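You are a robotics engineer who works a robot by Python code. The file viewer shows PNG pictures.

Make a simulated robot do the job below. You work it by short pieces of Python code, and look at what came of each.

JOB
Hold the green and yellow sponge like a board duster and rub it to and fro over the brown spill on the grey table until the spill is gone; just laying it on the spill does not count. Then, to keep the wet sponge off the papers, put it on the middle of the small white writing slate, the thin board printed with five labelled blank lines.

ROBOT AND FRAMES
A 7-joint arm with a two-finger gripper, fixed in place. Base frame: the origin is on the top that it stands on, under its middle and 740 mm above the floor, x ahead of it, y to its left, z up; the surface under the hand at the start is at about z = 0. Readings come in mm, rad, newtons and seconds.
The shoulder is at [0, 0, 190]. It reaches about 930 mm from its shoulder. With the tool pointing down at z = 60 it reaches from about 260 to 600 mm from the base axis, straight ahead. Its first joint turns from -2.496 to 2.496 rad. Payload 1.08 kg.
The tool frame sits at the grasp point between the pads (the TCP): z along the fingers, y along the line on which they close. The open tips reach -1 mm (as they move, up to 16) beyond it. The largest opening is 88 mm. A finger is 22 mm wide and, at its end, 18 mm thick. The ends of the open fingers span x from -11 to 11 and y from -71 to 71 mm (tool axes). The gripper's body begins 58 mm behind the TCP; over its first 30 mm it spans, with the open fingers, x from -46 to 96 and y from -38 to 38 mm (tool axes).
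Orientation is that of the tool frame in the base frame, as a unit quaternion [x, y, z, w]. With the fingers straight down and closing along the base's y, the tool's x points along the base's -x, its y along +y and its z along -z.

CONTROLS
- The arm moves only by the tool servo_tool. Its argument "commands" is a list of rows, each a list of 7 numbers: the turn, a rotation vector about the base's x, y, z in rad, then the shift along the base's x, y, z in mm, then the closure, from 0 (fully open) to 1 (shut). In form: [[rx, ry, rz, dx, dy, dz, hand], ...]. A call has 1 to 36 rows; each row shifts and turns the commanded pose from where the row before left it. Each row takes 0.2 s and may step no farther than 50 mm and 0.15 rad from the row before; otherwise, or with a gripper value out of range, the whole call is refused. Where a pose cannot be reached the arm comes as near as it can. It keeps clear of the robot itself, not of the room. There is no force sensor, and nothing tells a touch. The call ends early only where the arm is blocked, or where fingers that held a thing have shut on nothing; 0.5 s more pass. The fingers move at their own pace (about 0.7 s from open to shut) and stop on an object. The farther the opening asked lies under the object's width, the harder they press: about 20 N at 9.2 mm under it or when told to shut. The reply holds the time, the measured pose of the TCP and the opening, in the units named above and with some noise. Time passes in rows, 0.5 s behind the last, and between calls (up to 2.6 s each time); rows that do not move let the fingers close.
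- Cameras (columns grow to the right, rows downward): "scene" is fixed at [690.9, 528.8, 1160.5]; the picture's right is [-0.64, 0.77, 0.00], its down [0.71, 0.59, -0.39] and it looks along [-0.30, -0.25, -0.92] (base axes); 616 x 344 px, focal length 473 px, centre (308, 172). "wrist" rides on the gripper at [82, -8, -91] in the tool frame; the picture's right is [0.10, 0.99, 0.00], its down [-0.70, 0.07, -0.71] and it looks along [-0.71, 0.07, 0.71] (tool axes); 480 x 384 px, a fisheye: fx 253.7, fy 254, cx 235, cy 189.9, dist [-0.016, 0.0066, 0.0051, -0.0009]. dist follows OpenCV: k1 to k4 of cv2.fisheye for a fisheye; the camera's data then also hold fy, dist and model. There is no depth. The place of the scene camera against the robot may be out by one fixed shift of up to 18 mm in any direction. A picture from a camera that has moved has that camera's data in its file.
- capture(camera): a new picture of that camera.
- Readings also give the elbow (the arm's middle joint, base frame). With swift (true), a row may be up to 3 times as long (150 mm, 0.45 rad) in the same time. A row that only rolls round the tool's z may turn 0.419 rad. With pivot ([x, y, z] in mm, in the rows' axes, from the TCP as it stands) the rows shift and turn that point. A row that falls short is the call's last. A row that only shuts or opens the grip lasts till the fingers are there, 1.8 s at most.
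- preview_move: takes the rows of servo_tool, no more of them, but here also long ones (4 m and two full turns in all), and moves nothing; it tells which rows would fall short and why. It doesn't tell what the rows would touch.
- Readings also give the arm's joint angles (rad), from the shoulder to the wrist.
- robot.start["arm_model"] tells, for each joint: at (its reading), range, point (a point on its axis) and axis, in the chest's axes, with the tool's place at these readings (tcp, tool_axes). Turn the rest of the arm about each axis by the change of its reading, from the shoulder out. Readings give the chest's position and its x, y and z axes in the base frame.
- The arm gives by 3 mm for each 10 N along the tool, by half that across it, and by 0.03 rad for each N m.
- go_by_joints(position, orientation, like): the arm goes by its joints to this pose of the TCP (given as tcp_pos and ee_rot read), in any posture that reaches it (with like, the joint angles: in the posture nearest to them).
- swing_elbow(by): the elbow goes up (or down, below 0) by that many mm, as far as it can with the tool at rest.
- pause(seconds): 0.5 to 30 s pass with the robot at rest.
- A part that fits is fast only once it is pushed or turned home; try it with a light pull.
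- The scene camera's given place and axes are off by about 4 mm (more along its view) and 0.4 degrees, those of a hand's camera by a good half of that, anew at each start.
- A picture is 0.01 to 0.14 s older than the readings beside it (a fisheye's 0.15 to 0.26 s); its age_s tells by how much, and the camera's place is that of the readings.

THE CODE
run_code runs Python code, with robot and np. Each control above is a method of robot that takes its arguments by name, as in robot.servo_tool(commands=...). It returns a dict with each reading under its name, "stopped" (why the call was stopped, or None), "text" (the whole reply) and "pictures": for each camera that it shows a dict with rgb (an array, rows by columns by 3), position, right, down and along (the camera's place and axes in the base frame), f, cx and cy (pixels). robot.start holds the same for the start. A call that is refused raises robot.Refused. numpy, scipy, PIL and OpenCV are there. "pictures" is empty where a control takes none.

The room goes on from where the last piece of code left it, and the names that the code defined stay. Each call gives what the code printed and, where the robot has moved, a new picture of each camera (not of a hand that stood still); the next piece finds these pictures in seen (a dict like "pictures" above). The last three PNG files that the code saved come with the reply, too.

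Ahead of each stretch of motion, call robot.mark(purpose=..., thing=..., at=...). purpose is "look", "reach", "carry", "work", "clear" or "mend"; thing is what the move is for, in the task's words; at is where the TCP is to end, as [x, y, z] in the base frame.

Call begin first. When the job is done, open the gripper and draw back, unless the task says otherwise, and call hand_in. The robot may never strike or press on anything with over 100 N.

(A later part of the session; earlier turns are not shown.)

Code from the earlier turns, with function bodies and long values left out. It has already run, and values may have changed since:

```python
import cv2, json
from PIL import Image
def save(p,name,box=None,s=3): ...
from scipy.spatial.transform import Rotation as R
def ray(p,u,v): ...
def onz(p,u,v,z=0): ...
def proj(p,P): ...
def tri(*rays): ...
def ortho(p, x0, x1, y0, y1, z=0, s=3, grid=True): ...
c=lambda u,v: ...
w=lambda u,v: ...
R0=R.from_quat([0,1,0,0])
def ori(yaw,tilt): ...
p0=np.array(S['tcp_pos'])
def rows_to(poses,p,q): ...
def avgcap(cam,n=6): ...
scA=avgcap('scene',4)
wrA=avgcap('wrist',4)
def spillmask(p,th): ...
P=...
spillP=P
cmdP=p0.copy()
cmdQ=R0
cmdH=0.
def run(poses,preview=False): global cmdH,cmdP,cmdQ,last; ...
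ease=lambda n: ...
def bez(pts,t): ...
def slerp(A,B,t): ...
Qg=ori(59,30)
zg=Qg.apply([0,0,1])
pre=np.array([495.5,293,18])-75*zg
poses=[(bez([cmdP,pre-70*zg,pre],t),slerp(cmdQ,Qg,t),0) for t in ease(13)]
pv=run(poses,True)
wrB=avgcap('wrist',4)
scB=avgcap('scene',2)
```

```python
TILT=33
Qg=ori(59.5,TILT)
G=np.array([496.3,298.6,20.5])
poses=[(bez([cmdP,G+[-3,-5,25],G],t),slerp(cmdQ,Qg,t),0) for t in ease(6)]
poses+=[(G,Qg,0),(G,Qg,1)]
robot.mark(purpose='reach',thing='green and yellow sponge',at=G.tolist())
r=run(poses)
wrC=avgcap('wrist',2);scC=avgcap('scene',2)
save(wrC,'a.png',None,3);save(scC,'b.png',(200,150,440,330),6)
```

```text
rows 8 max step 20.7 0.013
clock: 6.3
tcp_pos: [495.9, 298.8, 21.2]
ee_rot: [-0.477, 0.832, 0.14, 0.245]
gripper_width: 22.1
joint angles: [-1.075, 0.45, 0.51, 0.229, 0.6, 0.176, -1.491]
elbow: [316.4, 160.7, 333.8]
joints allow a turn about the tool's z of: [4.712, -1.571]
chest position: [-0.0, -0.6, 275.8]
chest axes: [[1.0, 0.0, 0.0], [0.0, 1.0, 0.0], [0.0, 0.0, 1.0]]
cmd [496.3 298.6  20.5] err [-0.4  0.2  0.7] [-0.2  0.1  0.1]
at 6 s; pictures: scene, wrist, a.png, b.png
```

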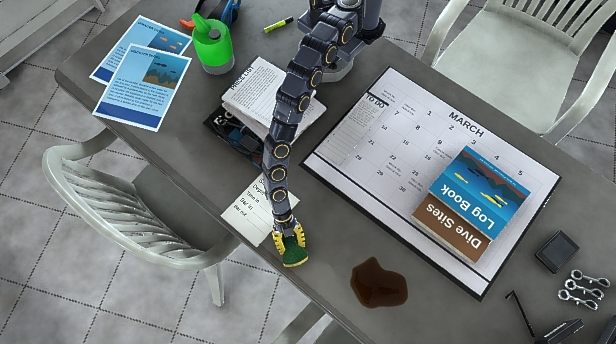

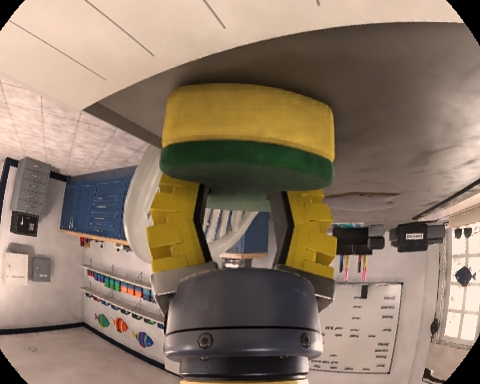

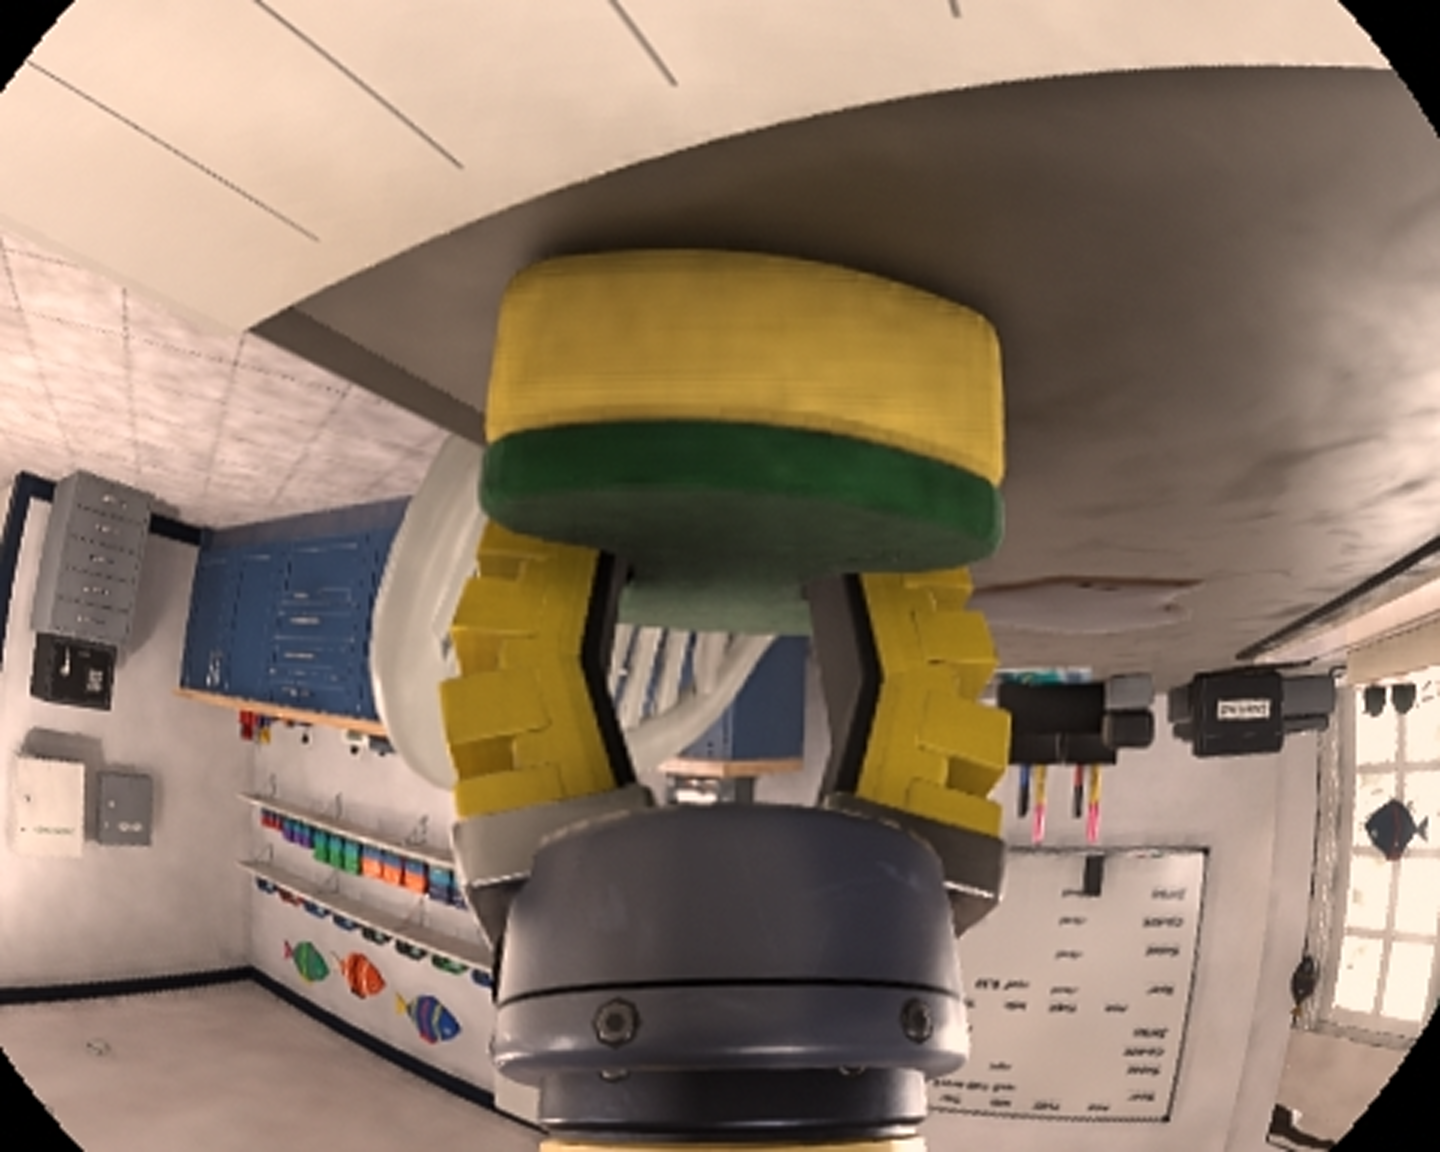

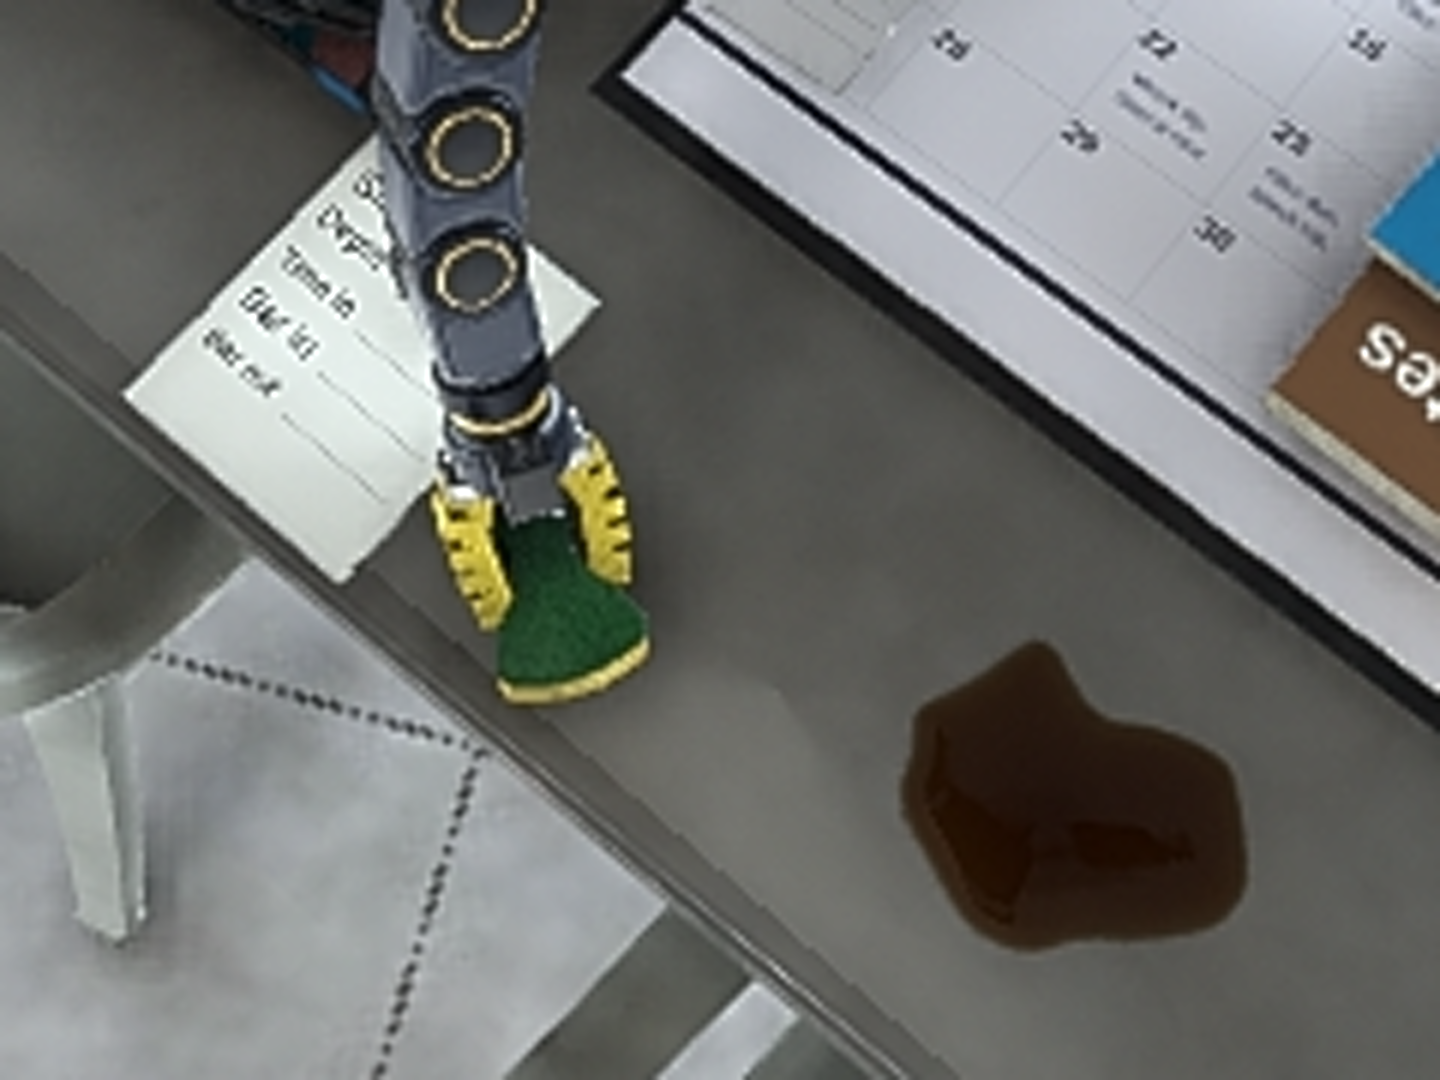

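```python
u=np.array([np.cos(np.radians(59.5)),np.sin(np.radians(59.5)),0]);v=np.array([-u[1],u[0],0])
T=np.array(last['tcp_pos'])
loc=lambda P,T=T:np.array([(P-T)@u,(P-T)@v,P[2]])
print('cam',loc(wrC['position']))
for n,px,zs in(('bottom mid',(720,250),(0,2,4)),('bottom L',(545,258),(0,2,4)),('bottom R',(980,315),(0,2,4)),('y/g mid',(720,420),(22,24,26)),('top mid',(720,483),(29,31,33)),('far top',(720,630),(29,31,33))):
    print(n,[loc(onz(wrC,*w(*px),z)) for z in zs])
b=lambda u_,v_:(170+(u_+.5)/8-.5,30+(v_+.5)/8-.5)
for n,px,zs in(('bottom mid',(600,148),(0,)),('y/g mid',(600,360),(20,21,22)),('top mid',(600,440),(28,29,30)),('far top',(520,960),(28,29,30))):
    print('before',n,[loc(onz(wrB,*b(*px),z)) for z in zs])
Image.fromarray(np.hstack([ortho(p,420,570,220,380,z=28,s=5) for p in(scA,scC)])).save('c.png')
```

```text
cam [-119.2   -9.1   54. ]
bottom mid [array([-45.9,  -4.1,   0. ]), array([-48.6,  -4.3,   2. ]), array([-51.3,  -4.4,   4. ])]
bottom L [array([-41.7, -25.1,   0. ]), array([-44.6, -24.5,   2. ]), array([-47.4, -23.9,   4. ])]
bottom R [array([-40.,  31.,   0.]), array([-43. ,  29.5,   2. ]), array([-45.9,  28. ,   4. ])]
y/g mid [array([-45.8,  -3. ,  22. ]), array([-50.4,  -3.4,  24. ]), array([-55. ,  -3.7,  26. ])]
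top mid [array([-45.9,  -2.6,  29. ]), array([-51.7,  -3.1,  31. ]), array([-57.6,  -3.6,  33. ])]
far top [array([64.4,  9. , 29. ]), array([49.7,  7.6, 31. ]), array([35. ,  6.2, 33. ])]
before bottom mid [array([-46.9,  -0.8,   0. ])]
before y/g mid [array([-43.3,   0.3,  20. ]), array([-44.4,   0.2,  21. ]), array([-45.6,   0.1,  22. ])]
before top mid [array([-43.4,   0.6,  28. ]), array([-44.7,   0.5,  29. ]), array([-45.9,   0.4,  30. ])]
before far top [array([50.8,  2.1, 28. ]), array([48.6,  2. , 29. ]), array([46.3,  1.9, 30. ])]
at 6 s; pictures: c.png
```

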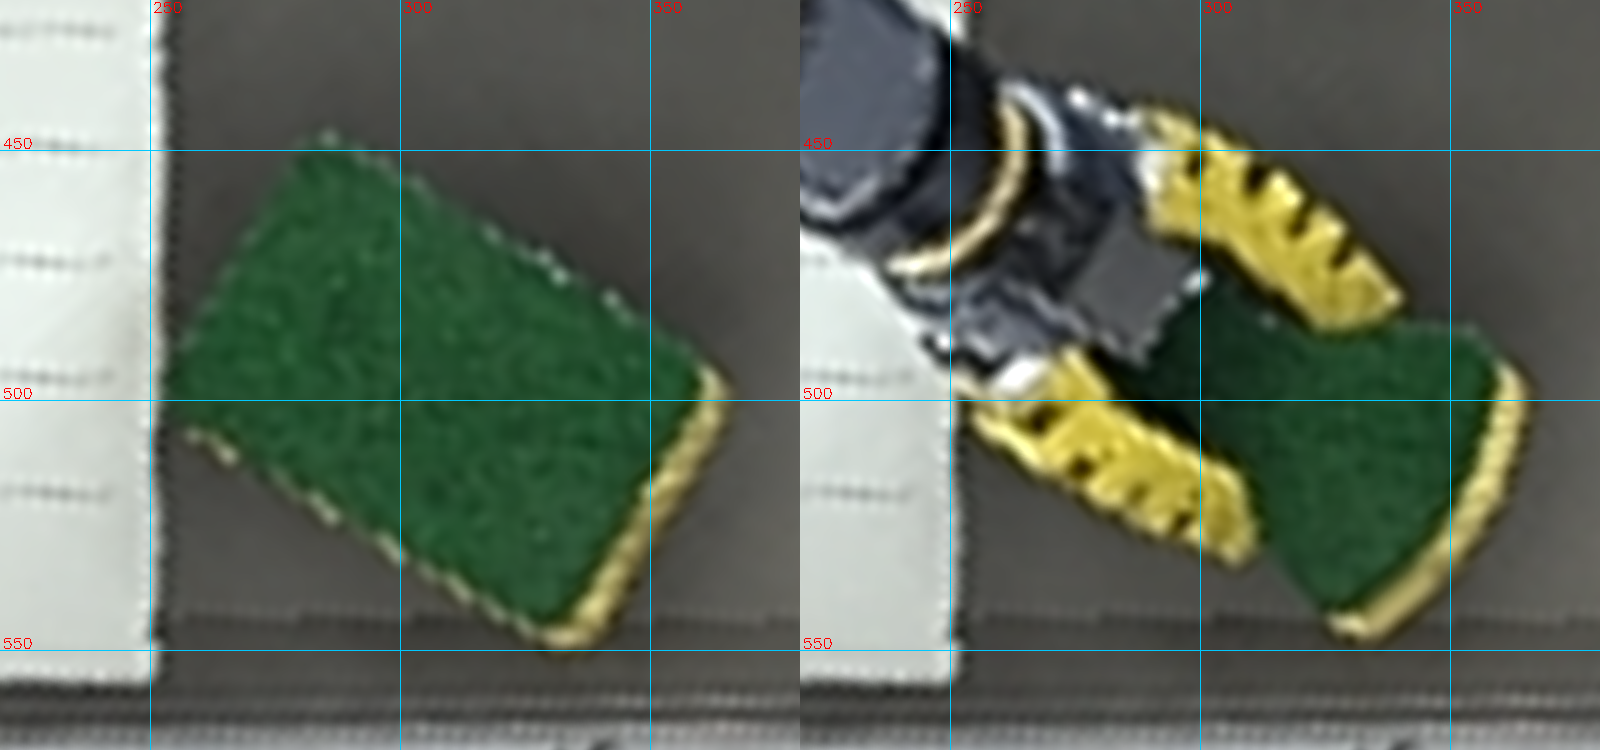

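```python
YAW=52;Qw=ori(YAW,TILT)
ua=np.array([np.cos(np.radians(YAW)),np.sin(np.radians(YAW)),0]);vb=np.array([-ua[1],ua[0],0])
AB=lambda a,b,z:ua*a+vb*b+np.array([0,0,z])
sp=spillP+[1,2];sa,sb=sp@ua[:2],sp@vb[:2]
for a0 in range(600,740,10):
    m=(sa>=a0)&(sa<a0+10)
    if m.any():print(a0,sb[m].min().round(),sb[m].max().round())
ZW=17.5
def strokes(pts,z,n=5):
    out=[]
    for A,B in zip(pts,pts[1:]):
        out+=[(AB(*(np.array(A)+(np.array(B)-np.array(A))*t),z),Qw,1) for t in ease(n)]
    return out
pts=[(632,-92),(632,10),(645,-92),(665,32),(675,-92),(696,56),(696,-80)]
ps=strokes(pts,ZW)
im=ortho(wrA,280,600,380,680,s=3)
for a,b_ in pts:
    cs=np.array([AB(a+i,b_+j,0)[:2] for i,j in((-46,-30),(48,-30),(48,30),(-46,30))]);print(AB(a,b_,0),cs[:,0].min().round(),cs[:,0].max().round())
    cv2.polylines(im,[((cs-[280,380])[:,::-1]*3).astype(np.int32)],True,(0,255,0),1)
Image.fromarray(im).save('a.png')
st=AB(*pts[0],ZW)
carry=[(bez([cmdP,cmdP+[0,0,45],st+[0,0,45],st],t),slerp(cmdQ,Qw,t),1) for t in ease(9)]
run(carry[2::3]+ps,True);
```

```text
600 -29.0 -9.0
610 -53.0 -5.0
620 -72.0 -2.0
630 -75.0 3.0
640 -81.0 23.0
650 -84.0 38.0
660 -84.0 49.0
670 -83.0 51.0
680 -80.0 51.0
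690 -78.0 50.0
700 -75.0 49.0
710 -70.0 47.0
720 -60.0 41.0
730 -11.0 30.0
[461.6 441.4   0. ] 410.0 515.0
[381.2 504.2   0. ] 329.0 434.0
[469.6 451.6   0. ] 418.0 523.0
[384.2 543.7   0. ] 332.0 437.0
[488.1 475.3   0. ] 436.0 541.0
[384.4 582.9   0. ] 332.0 438.0
[491.5 499.2   0. ] 440.0 545.0
rows 33 max step 101.0 0.065
every row is in reach
at 6 s; pictures: scene, wrist, a.png
```

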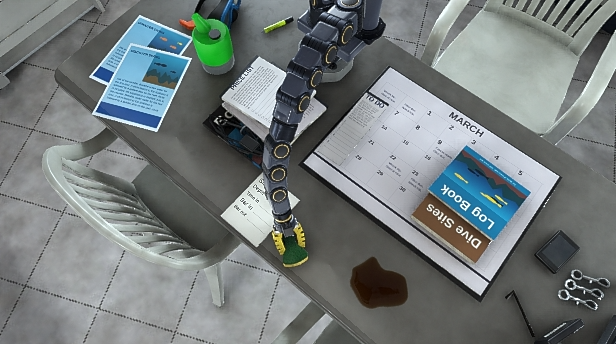

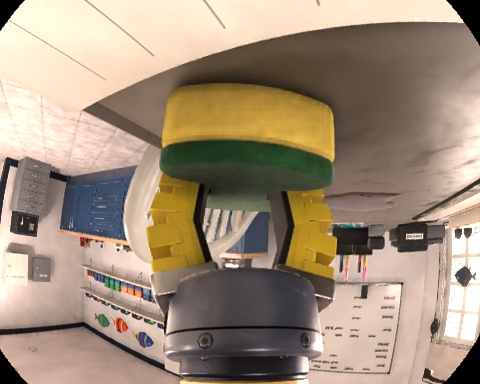

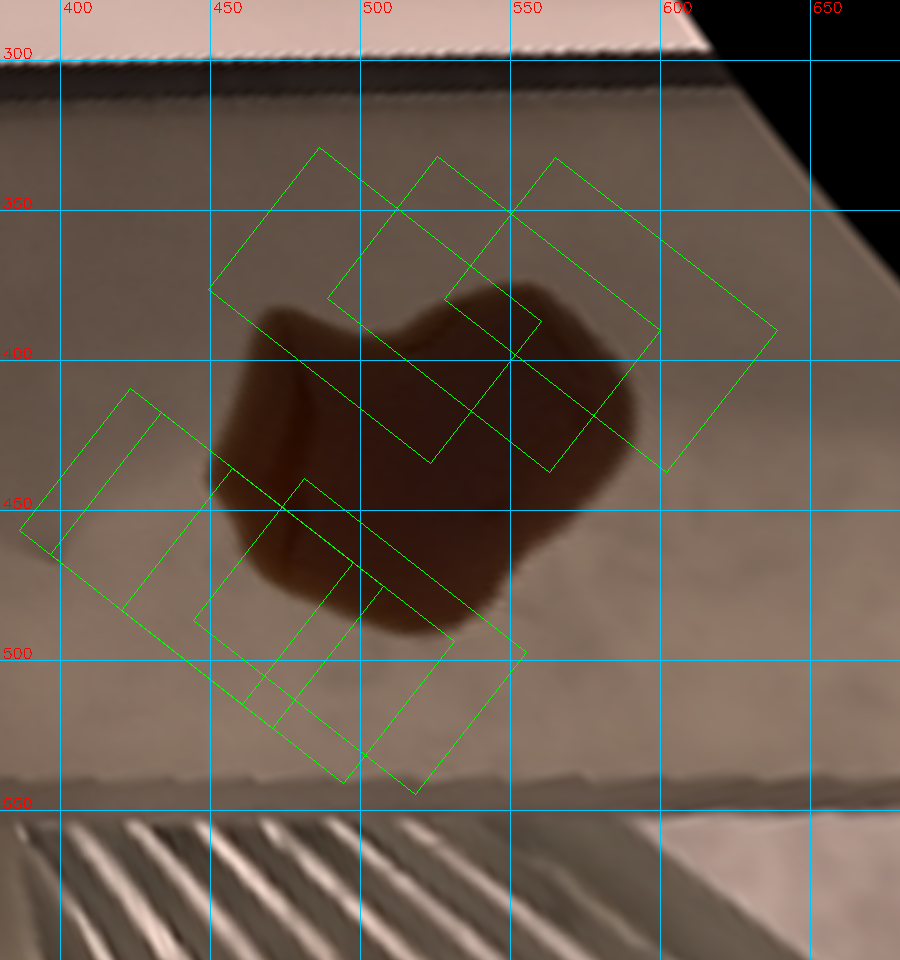

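```python
st=AB(*pts[0],18.5)
carry=[(bez([cmdP,cmdP+[0,0,45],st+[0,0,45],st],t),slerp(cmdQ,Qw,t),1) for t in ease(10)]
robot.mark(purpose='carry',thing='green and yellow sponge',at=st.round(1).tolist())
r=run(carry)
def check():
    global wrD,scD
    wrD=avgcap('wrist',2);scD=avgcap('scene',3)
    T=np.array(last['tcp_pos']);X=R.from_quat(last['ee_rot']).apply([0,0,1]);X[2]=0;X/=np.linalg.norm(X);Y=np.array([-X[1],X[0],0])
    Image.fromarray(np.hstack([cv2.resize(p['rgb'][50:290,130:370],None,fx=3,fy=3,interpolation=cv2.INTER_CUBIC) for p in(wrC,wrD)])).save('a.png')
    save(scD,'b.png',(260,180,460,340),6)
check()
```

```text
rows 10 max step 33.2 0.02
clock: 9.0
tcp_pos: [462.7, 440.9, 20.3]
ee_rot: [-0.42, 0.861, 0.127, 0.257]
gripper_width: 13.9
joint angles: [-1.018, 0.483, 0.22, 0.211, 0.449, 0.105, -0.73]
elbow: [283.1, 268.9, 327.3]
joints allow a turn about the tool's z of: [3.665, -3.142]
chest position: [-0.0, -0.6, 275.8]
chest axes: [[1.0, 0.0, 0.0001], [0.0, 1.0, 0.0001], [-0.0001, -0.0001, 1.0]]
cmd [461.6 441.4  18.5] err [ 1.1 -0.5  1.8] [ 0.4 -0.1  0.1]
at 9 s; pictures: scene, wrist, a.png, b.png
```

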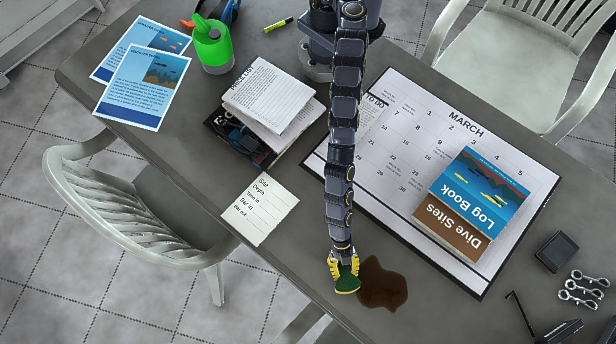

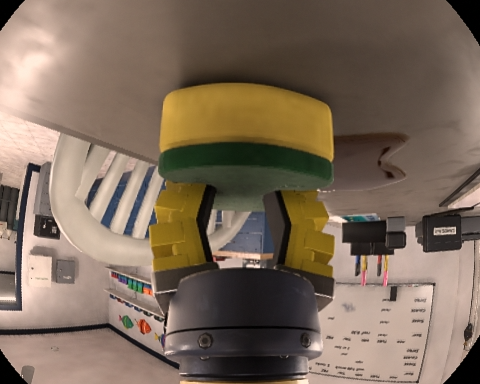

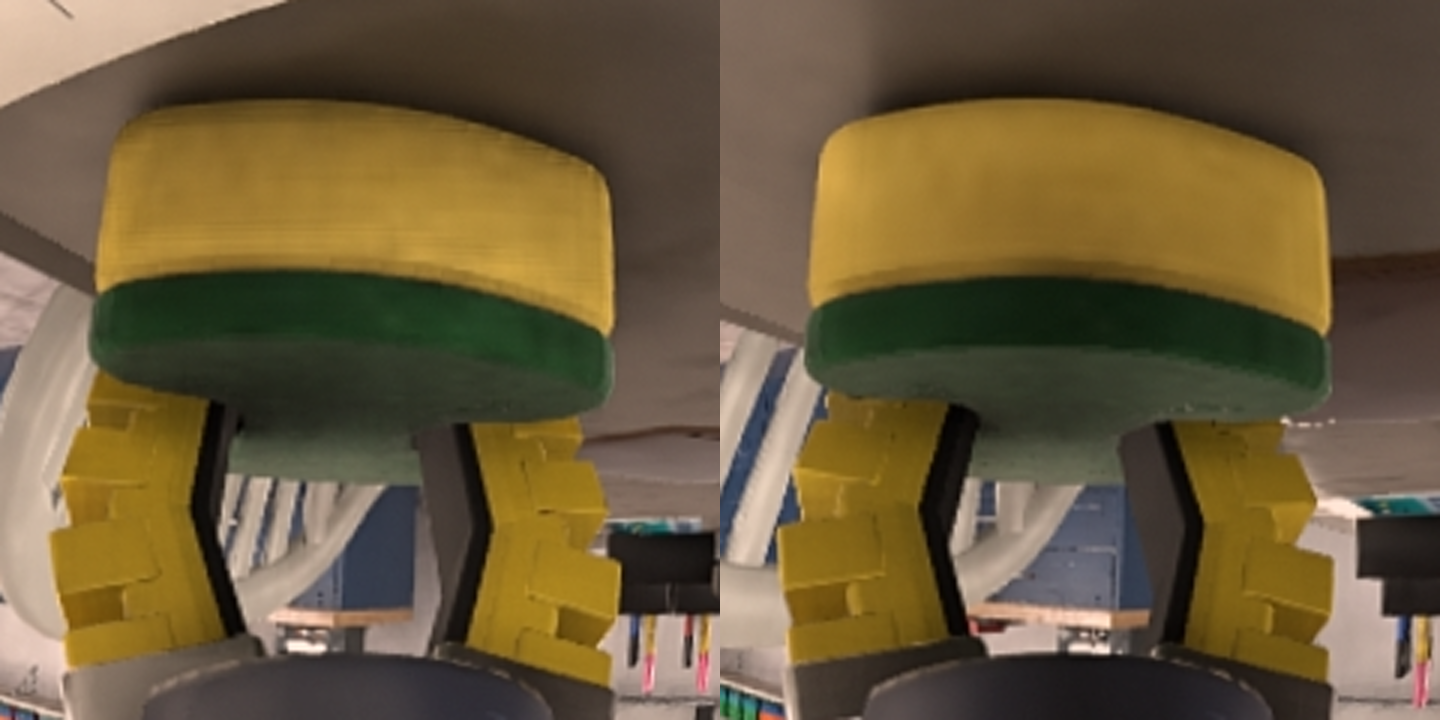

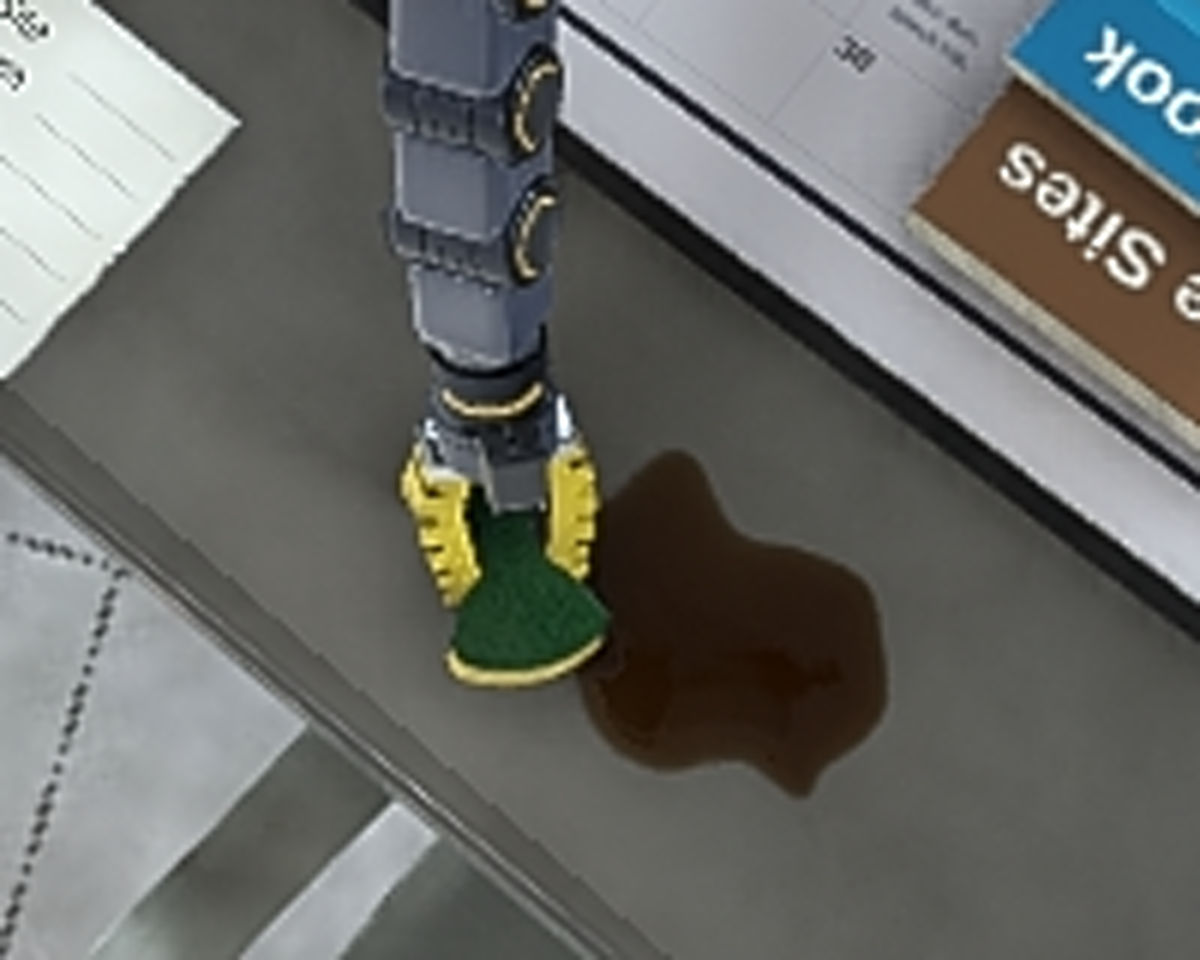

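```python
OFF=np.array([-1.5,-8.5])
def spill_now(p,th=45):
    im=ortho(p,325,545,400,680,s=1,grid=False).astype(float)
    m=(im[...,0]-im[...,2]>14)&(im[...,0]>im[...,1]+6)&(im[...,0]<110)
    return np.argwhere(m)+[325,400]+OFF,m
for p in(scA,scB,scC,scD):
    P,m=spill_now(p);r_=np.hypot(*P.T);i=r_.argmax();print(len(P),r_.max(),P[i],P[i]@ua[:2],P[i]@vb[:2])
Image.fromarray(np.hstack([ortho(p,300,570,400,660,s=3) for p in(scC,scD)])).save('a.png')
for a in (700,703,706,709,712):
    print(a,robot.preview_move(commands=rows_to([(AB(a,-10,18.5),Qw,1)],cmdP,cmdQ))['text'])
print(robot.capture(camera='scene')['text'])
```

```text
11954 734.3177105313476 [436.5 590.5] 734.0565839844191 19.58140723046705
11944 733.9363051382593 [434.5 591.5] 733.6132717873746 21.773090213006164
11957 734.7424718906618 [434.5 592.5] 734.4012825409814 22.38875168833182
11328 746.9916331526076 [457.5 590.5] 746.985474966258 3.033181404725894
700 every row is in reach
703 every row is in reach
706 every row is in reach
709 every row is in reach
712 would fall short: row 1 (row 1: joint 2 at its end (1 is at the shoulder); short by 8.0 mm and 0.0 rad; no clear posture reaches the last pose from here; it does with the tool turned by [0.244, 0.0, 0.105] rad about the base axes)
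taken
at 9 s; pictures: scene, wrist, a.png
```

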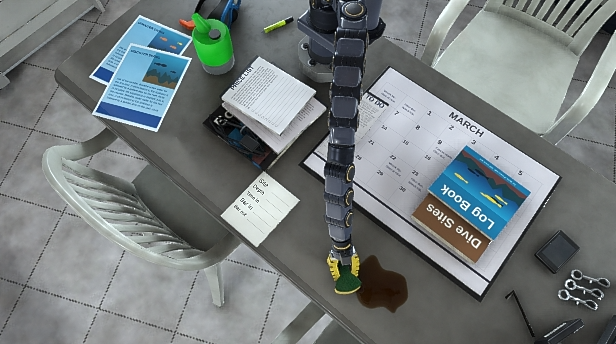

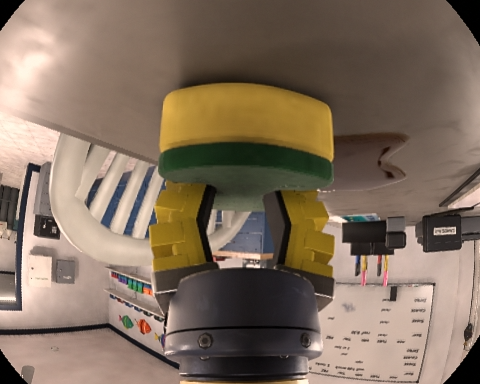

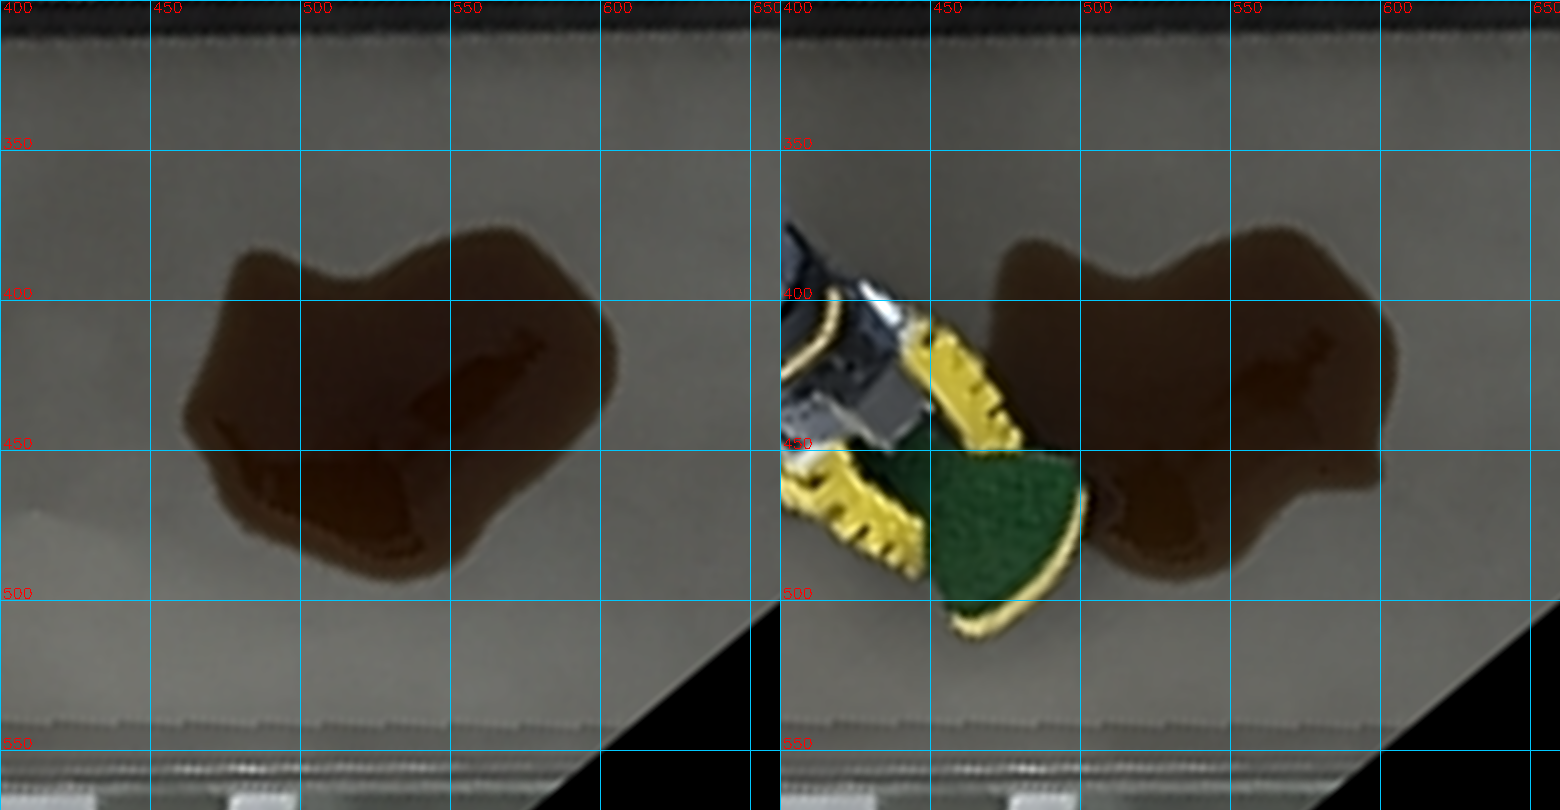

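```python
H=0.69;RMAX=703
def clampr(P):
    r_=np.hypot(P[0],P[1]);P=P.copy()
    if r_>RMAX:P[:2]*=RMAX/r_
    return P
def strokes(pts,z,vmax=26):
    out=[];A=np.array([cmdP@ua,cmdP@vb])
    for B in pts:
        B=np.array(B,float);n=max(3,int(np.ceil(np.linalg.norm(B-A)*np.pi/2/vmax)))
        out+=[(clampr(AB(*(A+(B-A)*t),z)),Qw,H) for t in ease(n)];A=B
    return out
ps=strokes([(701,-76),(704,52),(675,-94)],17.5,22)
robot.mark(purpose='work',thing='brown spill',at=ps[-1][0].round(1).tolist())
r=run(ps);check()
```

```text
rows 27 max step 21.2 0.0
clock: 14.6
tcp_pos: [487.2, 475.1, 20.5]
ee_rot: [-0.419, 0.862, 0.127, 0.254]
gripper_width: 32.7
joint angles: [-0.719, 0.546, -0.014, 0.103, 0.178, 0.175, -0.286]
elbow: [303.1, 275.9, 290.8]
joints allow a turn about the tool's z of: [3.491, -2.967]
chest position: [-0.0, -0.6, 275.8]
chest axes: [[1.0, 0.0, 0.0001], [0.0, 1.0, 0.0001], [-0.0001, -0.0001, 1.0]]
cmd [489.6 474.   17.5] err [-2.4  1.1  3. ] [ 0.2  0.3 -0. ]
at 15 s; pictures: scene, wrist, a.png, b.png
```

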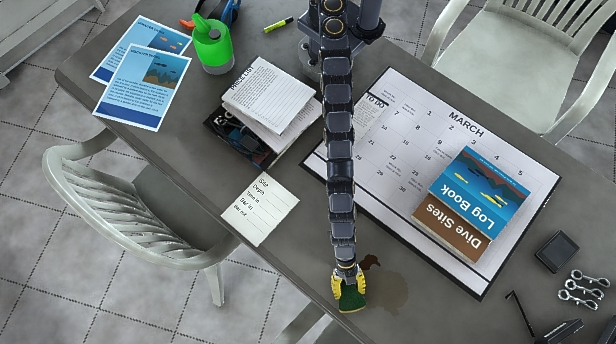

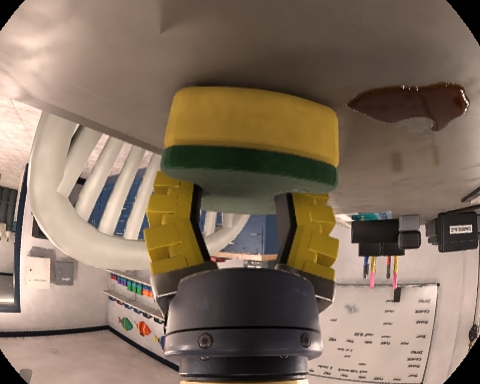

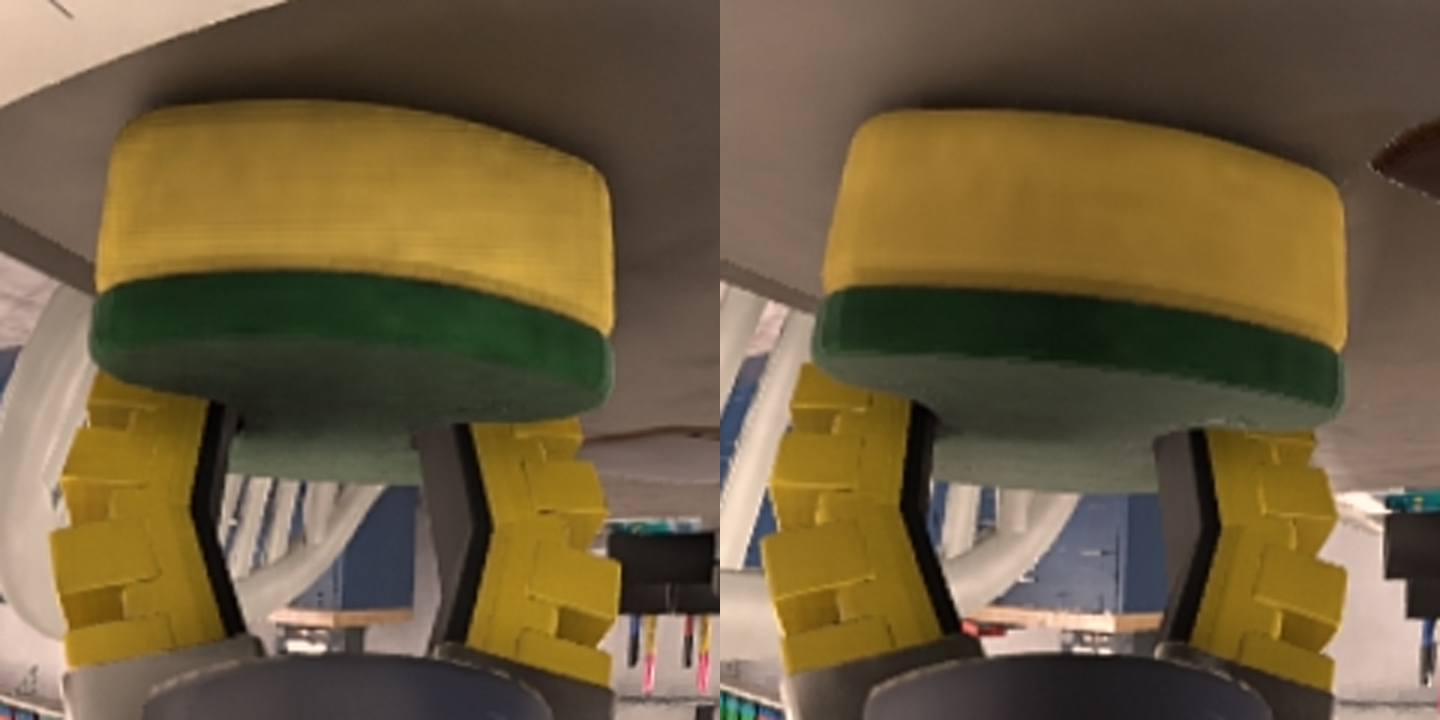

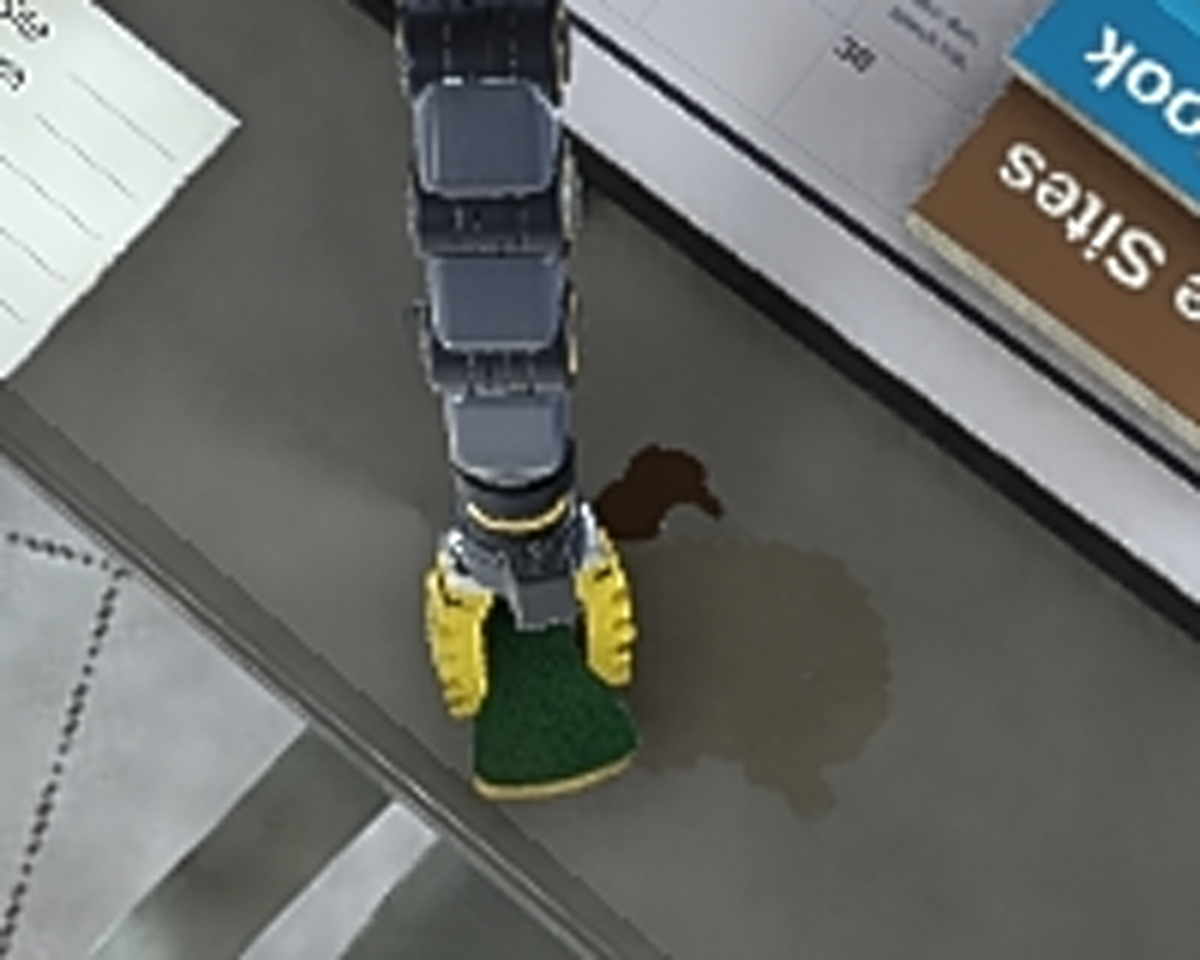

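```python
def film(p,s=3):
    im=ortho(p,300,570,400,680,s=s,grid=False).astype(float)
    ch=(im[...,0]-im[...,2])/(im.sum(2)/3+1)
    return cv2.GaussianBlur(ch,(0,0),s*1.0)
def showfilm(p,name='c.png'):
    ch=film(p)
    g=cv2.applyColorMap(np.clip((ch-0.02)/0.3*255,0,255).astype(np.uint8),cv2.COLORMAP_VIRIDIS)[...,::-1].copy()
    f=lambda a,b_:tuple(map(int,((AB(a,b_,0)[:2]-OFF-[300,400])*3)[::-1]))
    for a in range(600,761,50): cv2.line(g,f(a,-100),f(a,100),(255,255,255),1);cv2.putText(g,str(a),f(a,100),0,.5,(255,255,255),1)
    for b_ in range(-100,101,50): cv2.line(g,f(600,b_),f(770,b_),(255,255,255),1);cv2.putText(g,str(b_),f(770,b_),0,.5,(255,255,255),1)
    Image.fromarray(np.hstack([ortho(p,300,570,400,680,s=3,grid=False),g])).save(name)
    for a in range(600,761,10): print(a,' '.join('%4d'%(100*ch[f(a,b_)[::-1]]) for b_ in range(-80,71,10)))
scE=avgcap('scene',8);showfilm(scE)
```

```text
600  -13   -9  -25    3    6    7   24    5    5    5    5    5    5    5    6    4
610  -21  -22   -2    5   13   81   85   81    9    6    5    5    4    4    4    5
620   33   33    6   31   80   82   81   80   10    6    5    4    4    4    4    5
630   -5  -16  -36   20   77   84   11   12   48    6    5    5    4    4    5    5
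640  -13  -16   -5   45   23   17   12    9    7    5    5    5    5    4    5    4
650   -7   -4   90   79   32   21   20   19   19   16   13    6    4    4    4    4
660   -5   -3   80  105   26   20   19   19   18   18   18   16   11    4    4    4
670  -15   56   96   85   20   18   19   19   18   18   17   19   18    5    4    4
680  -14   65  102   95   19   19   18   18   18   18   18   18   19   10    5    5
690  -16  -11   60   49   19   19   18   19   19   19   18   19   18   16    5    4
700  -16  -16   -8   18   19   18   19   19   18   18   18   19   19   15    4    5
710  -17  -15  -18   17   18   18   17   19   19   19   18   20   20   11    6    5
720   35   32   20   18   18   17   17   18   20   20   19   19   19    6    5    5
730   14    6    6    6    8    6   10   18   18   18   18   18    8    5    5    4
740    5    4    5    5    4    5    6   15   17   16   11    6    5    5    5    4
750    5    4    5    4    4    4    4    4   18   17    5    5    4    5    4    5
760    4    5    5    5    4    3    4    3    5    6    6    5    5    5    4    4
at 15 s; pictures: c.png
```

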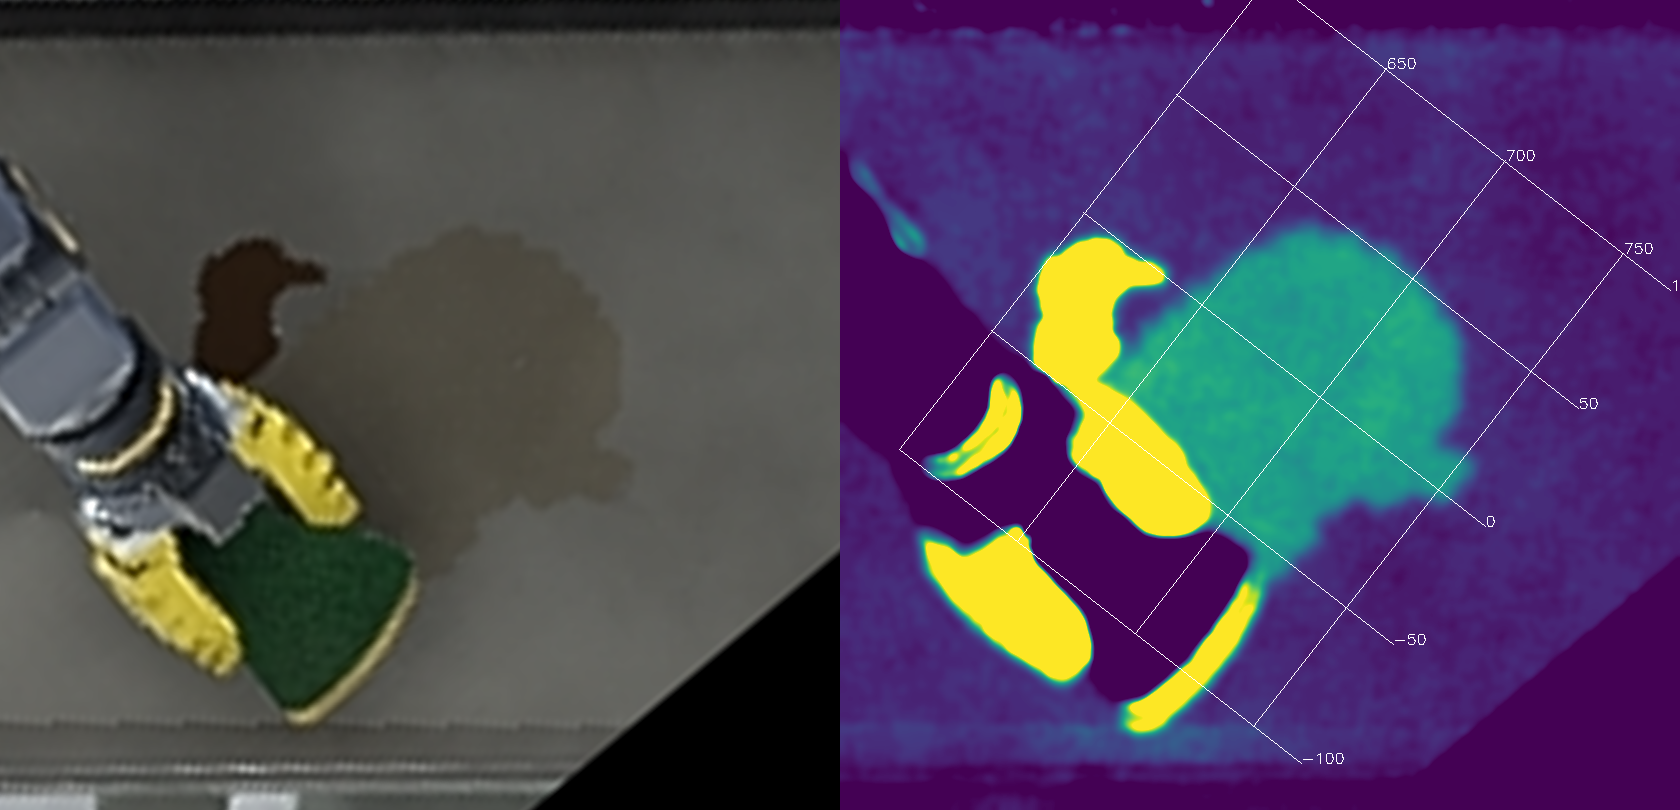

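```python
RMAX=704
ps=strokes([(628,8),(630,-92),(668,36),(690,-88)],17.5,30)
robot.mark(purpose='work',thing='brown spill',at=ps[-1][0].round(1).tolist())
r=run(ps);check();scE=avgcap('scene',8);showfilm(scE)
```

```text
rows 26 max step 29.7 0.0
clock: 20.3
tcp_pos: [491.9, 490.9, 19.2]
ee_rot: [-0.418, 0.863, 0.126, 0.255]
gripper_width: 32.7
joint angles: [-0.78, 0.579, 0.017, 0.047, 0.157, 0.218, -0.251]
elbow: [297.2, 284.1, 272.1]
joints allow a turn about the tool's z of: [3.316, -2.967]
chest position: [-0.0, -0.6, 275.8]
chest axes: [[1.0, 0.0, 0.0001], [0.0, 1.0, 0.0001], [-0.0001, -0.0001, 1.0]]
cmd [494.2 489.5  17.5] err [-2.3  1.4  1.7] [ 0.2  0.2 -0.2]
600  -16  -16  -15  -22    3    9   15    9    6    5    5    5    4    4    5    5
610  -12  -15  -16  -22   10   16   17   17   10    6    5    5    5    6    6    5
620  -46  -27  -60  -27   15   17   17   18    9    5    5    5    5    4    4    5
630   10  -10   85   -3   16   18   17   18   15    6    5    5    4    5    5    4
640   23   38   86  -21   17   17   17   18   18    9    5    5    4    5    4    4
650  -16  -16  -36  -13   47   16   16   17   17   15   11    6    5    5    5    4
660  -10  -14   11   59   66   17   16   15   16   15   15   14   10    5    4    4
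670   -7   -8   31   97  134   15   16   16   15   16   14   16   15    5    5    4
680  -16  -13  121   95   88   16   17   15   14   15   14   16   16    9    4    4
690  -17  -14  132  101   79   15   15   16   15   15   15   15   16   12    5    5
700  -15  -12   78  106   26   14   15   15   15   15   15   15   14   13    5    5
710  -14  -13  -13   14   16   16   16   15   16   16   16   17   17   10    5    4
720  -13  -17  -16   -2   14   15   13   15   16   16   16   15   16    6    5    5
730  -13  -13   -1   -1    7    6   10   15   15   15   16   15    8    5    4    4
740   28   30   17    6    5    5    5   14   15   13    9    6    5    5    5    3
750    5    4    4    5    5    4    4    4   14   14    5    6    5    4    4    4
760    5    5    5    5    4    4    4    4    5    5    6    4    4    4    4    4
at 20 s; pictures: scene, wrist, a.png, b.png, c.png
```

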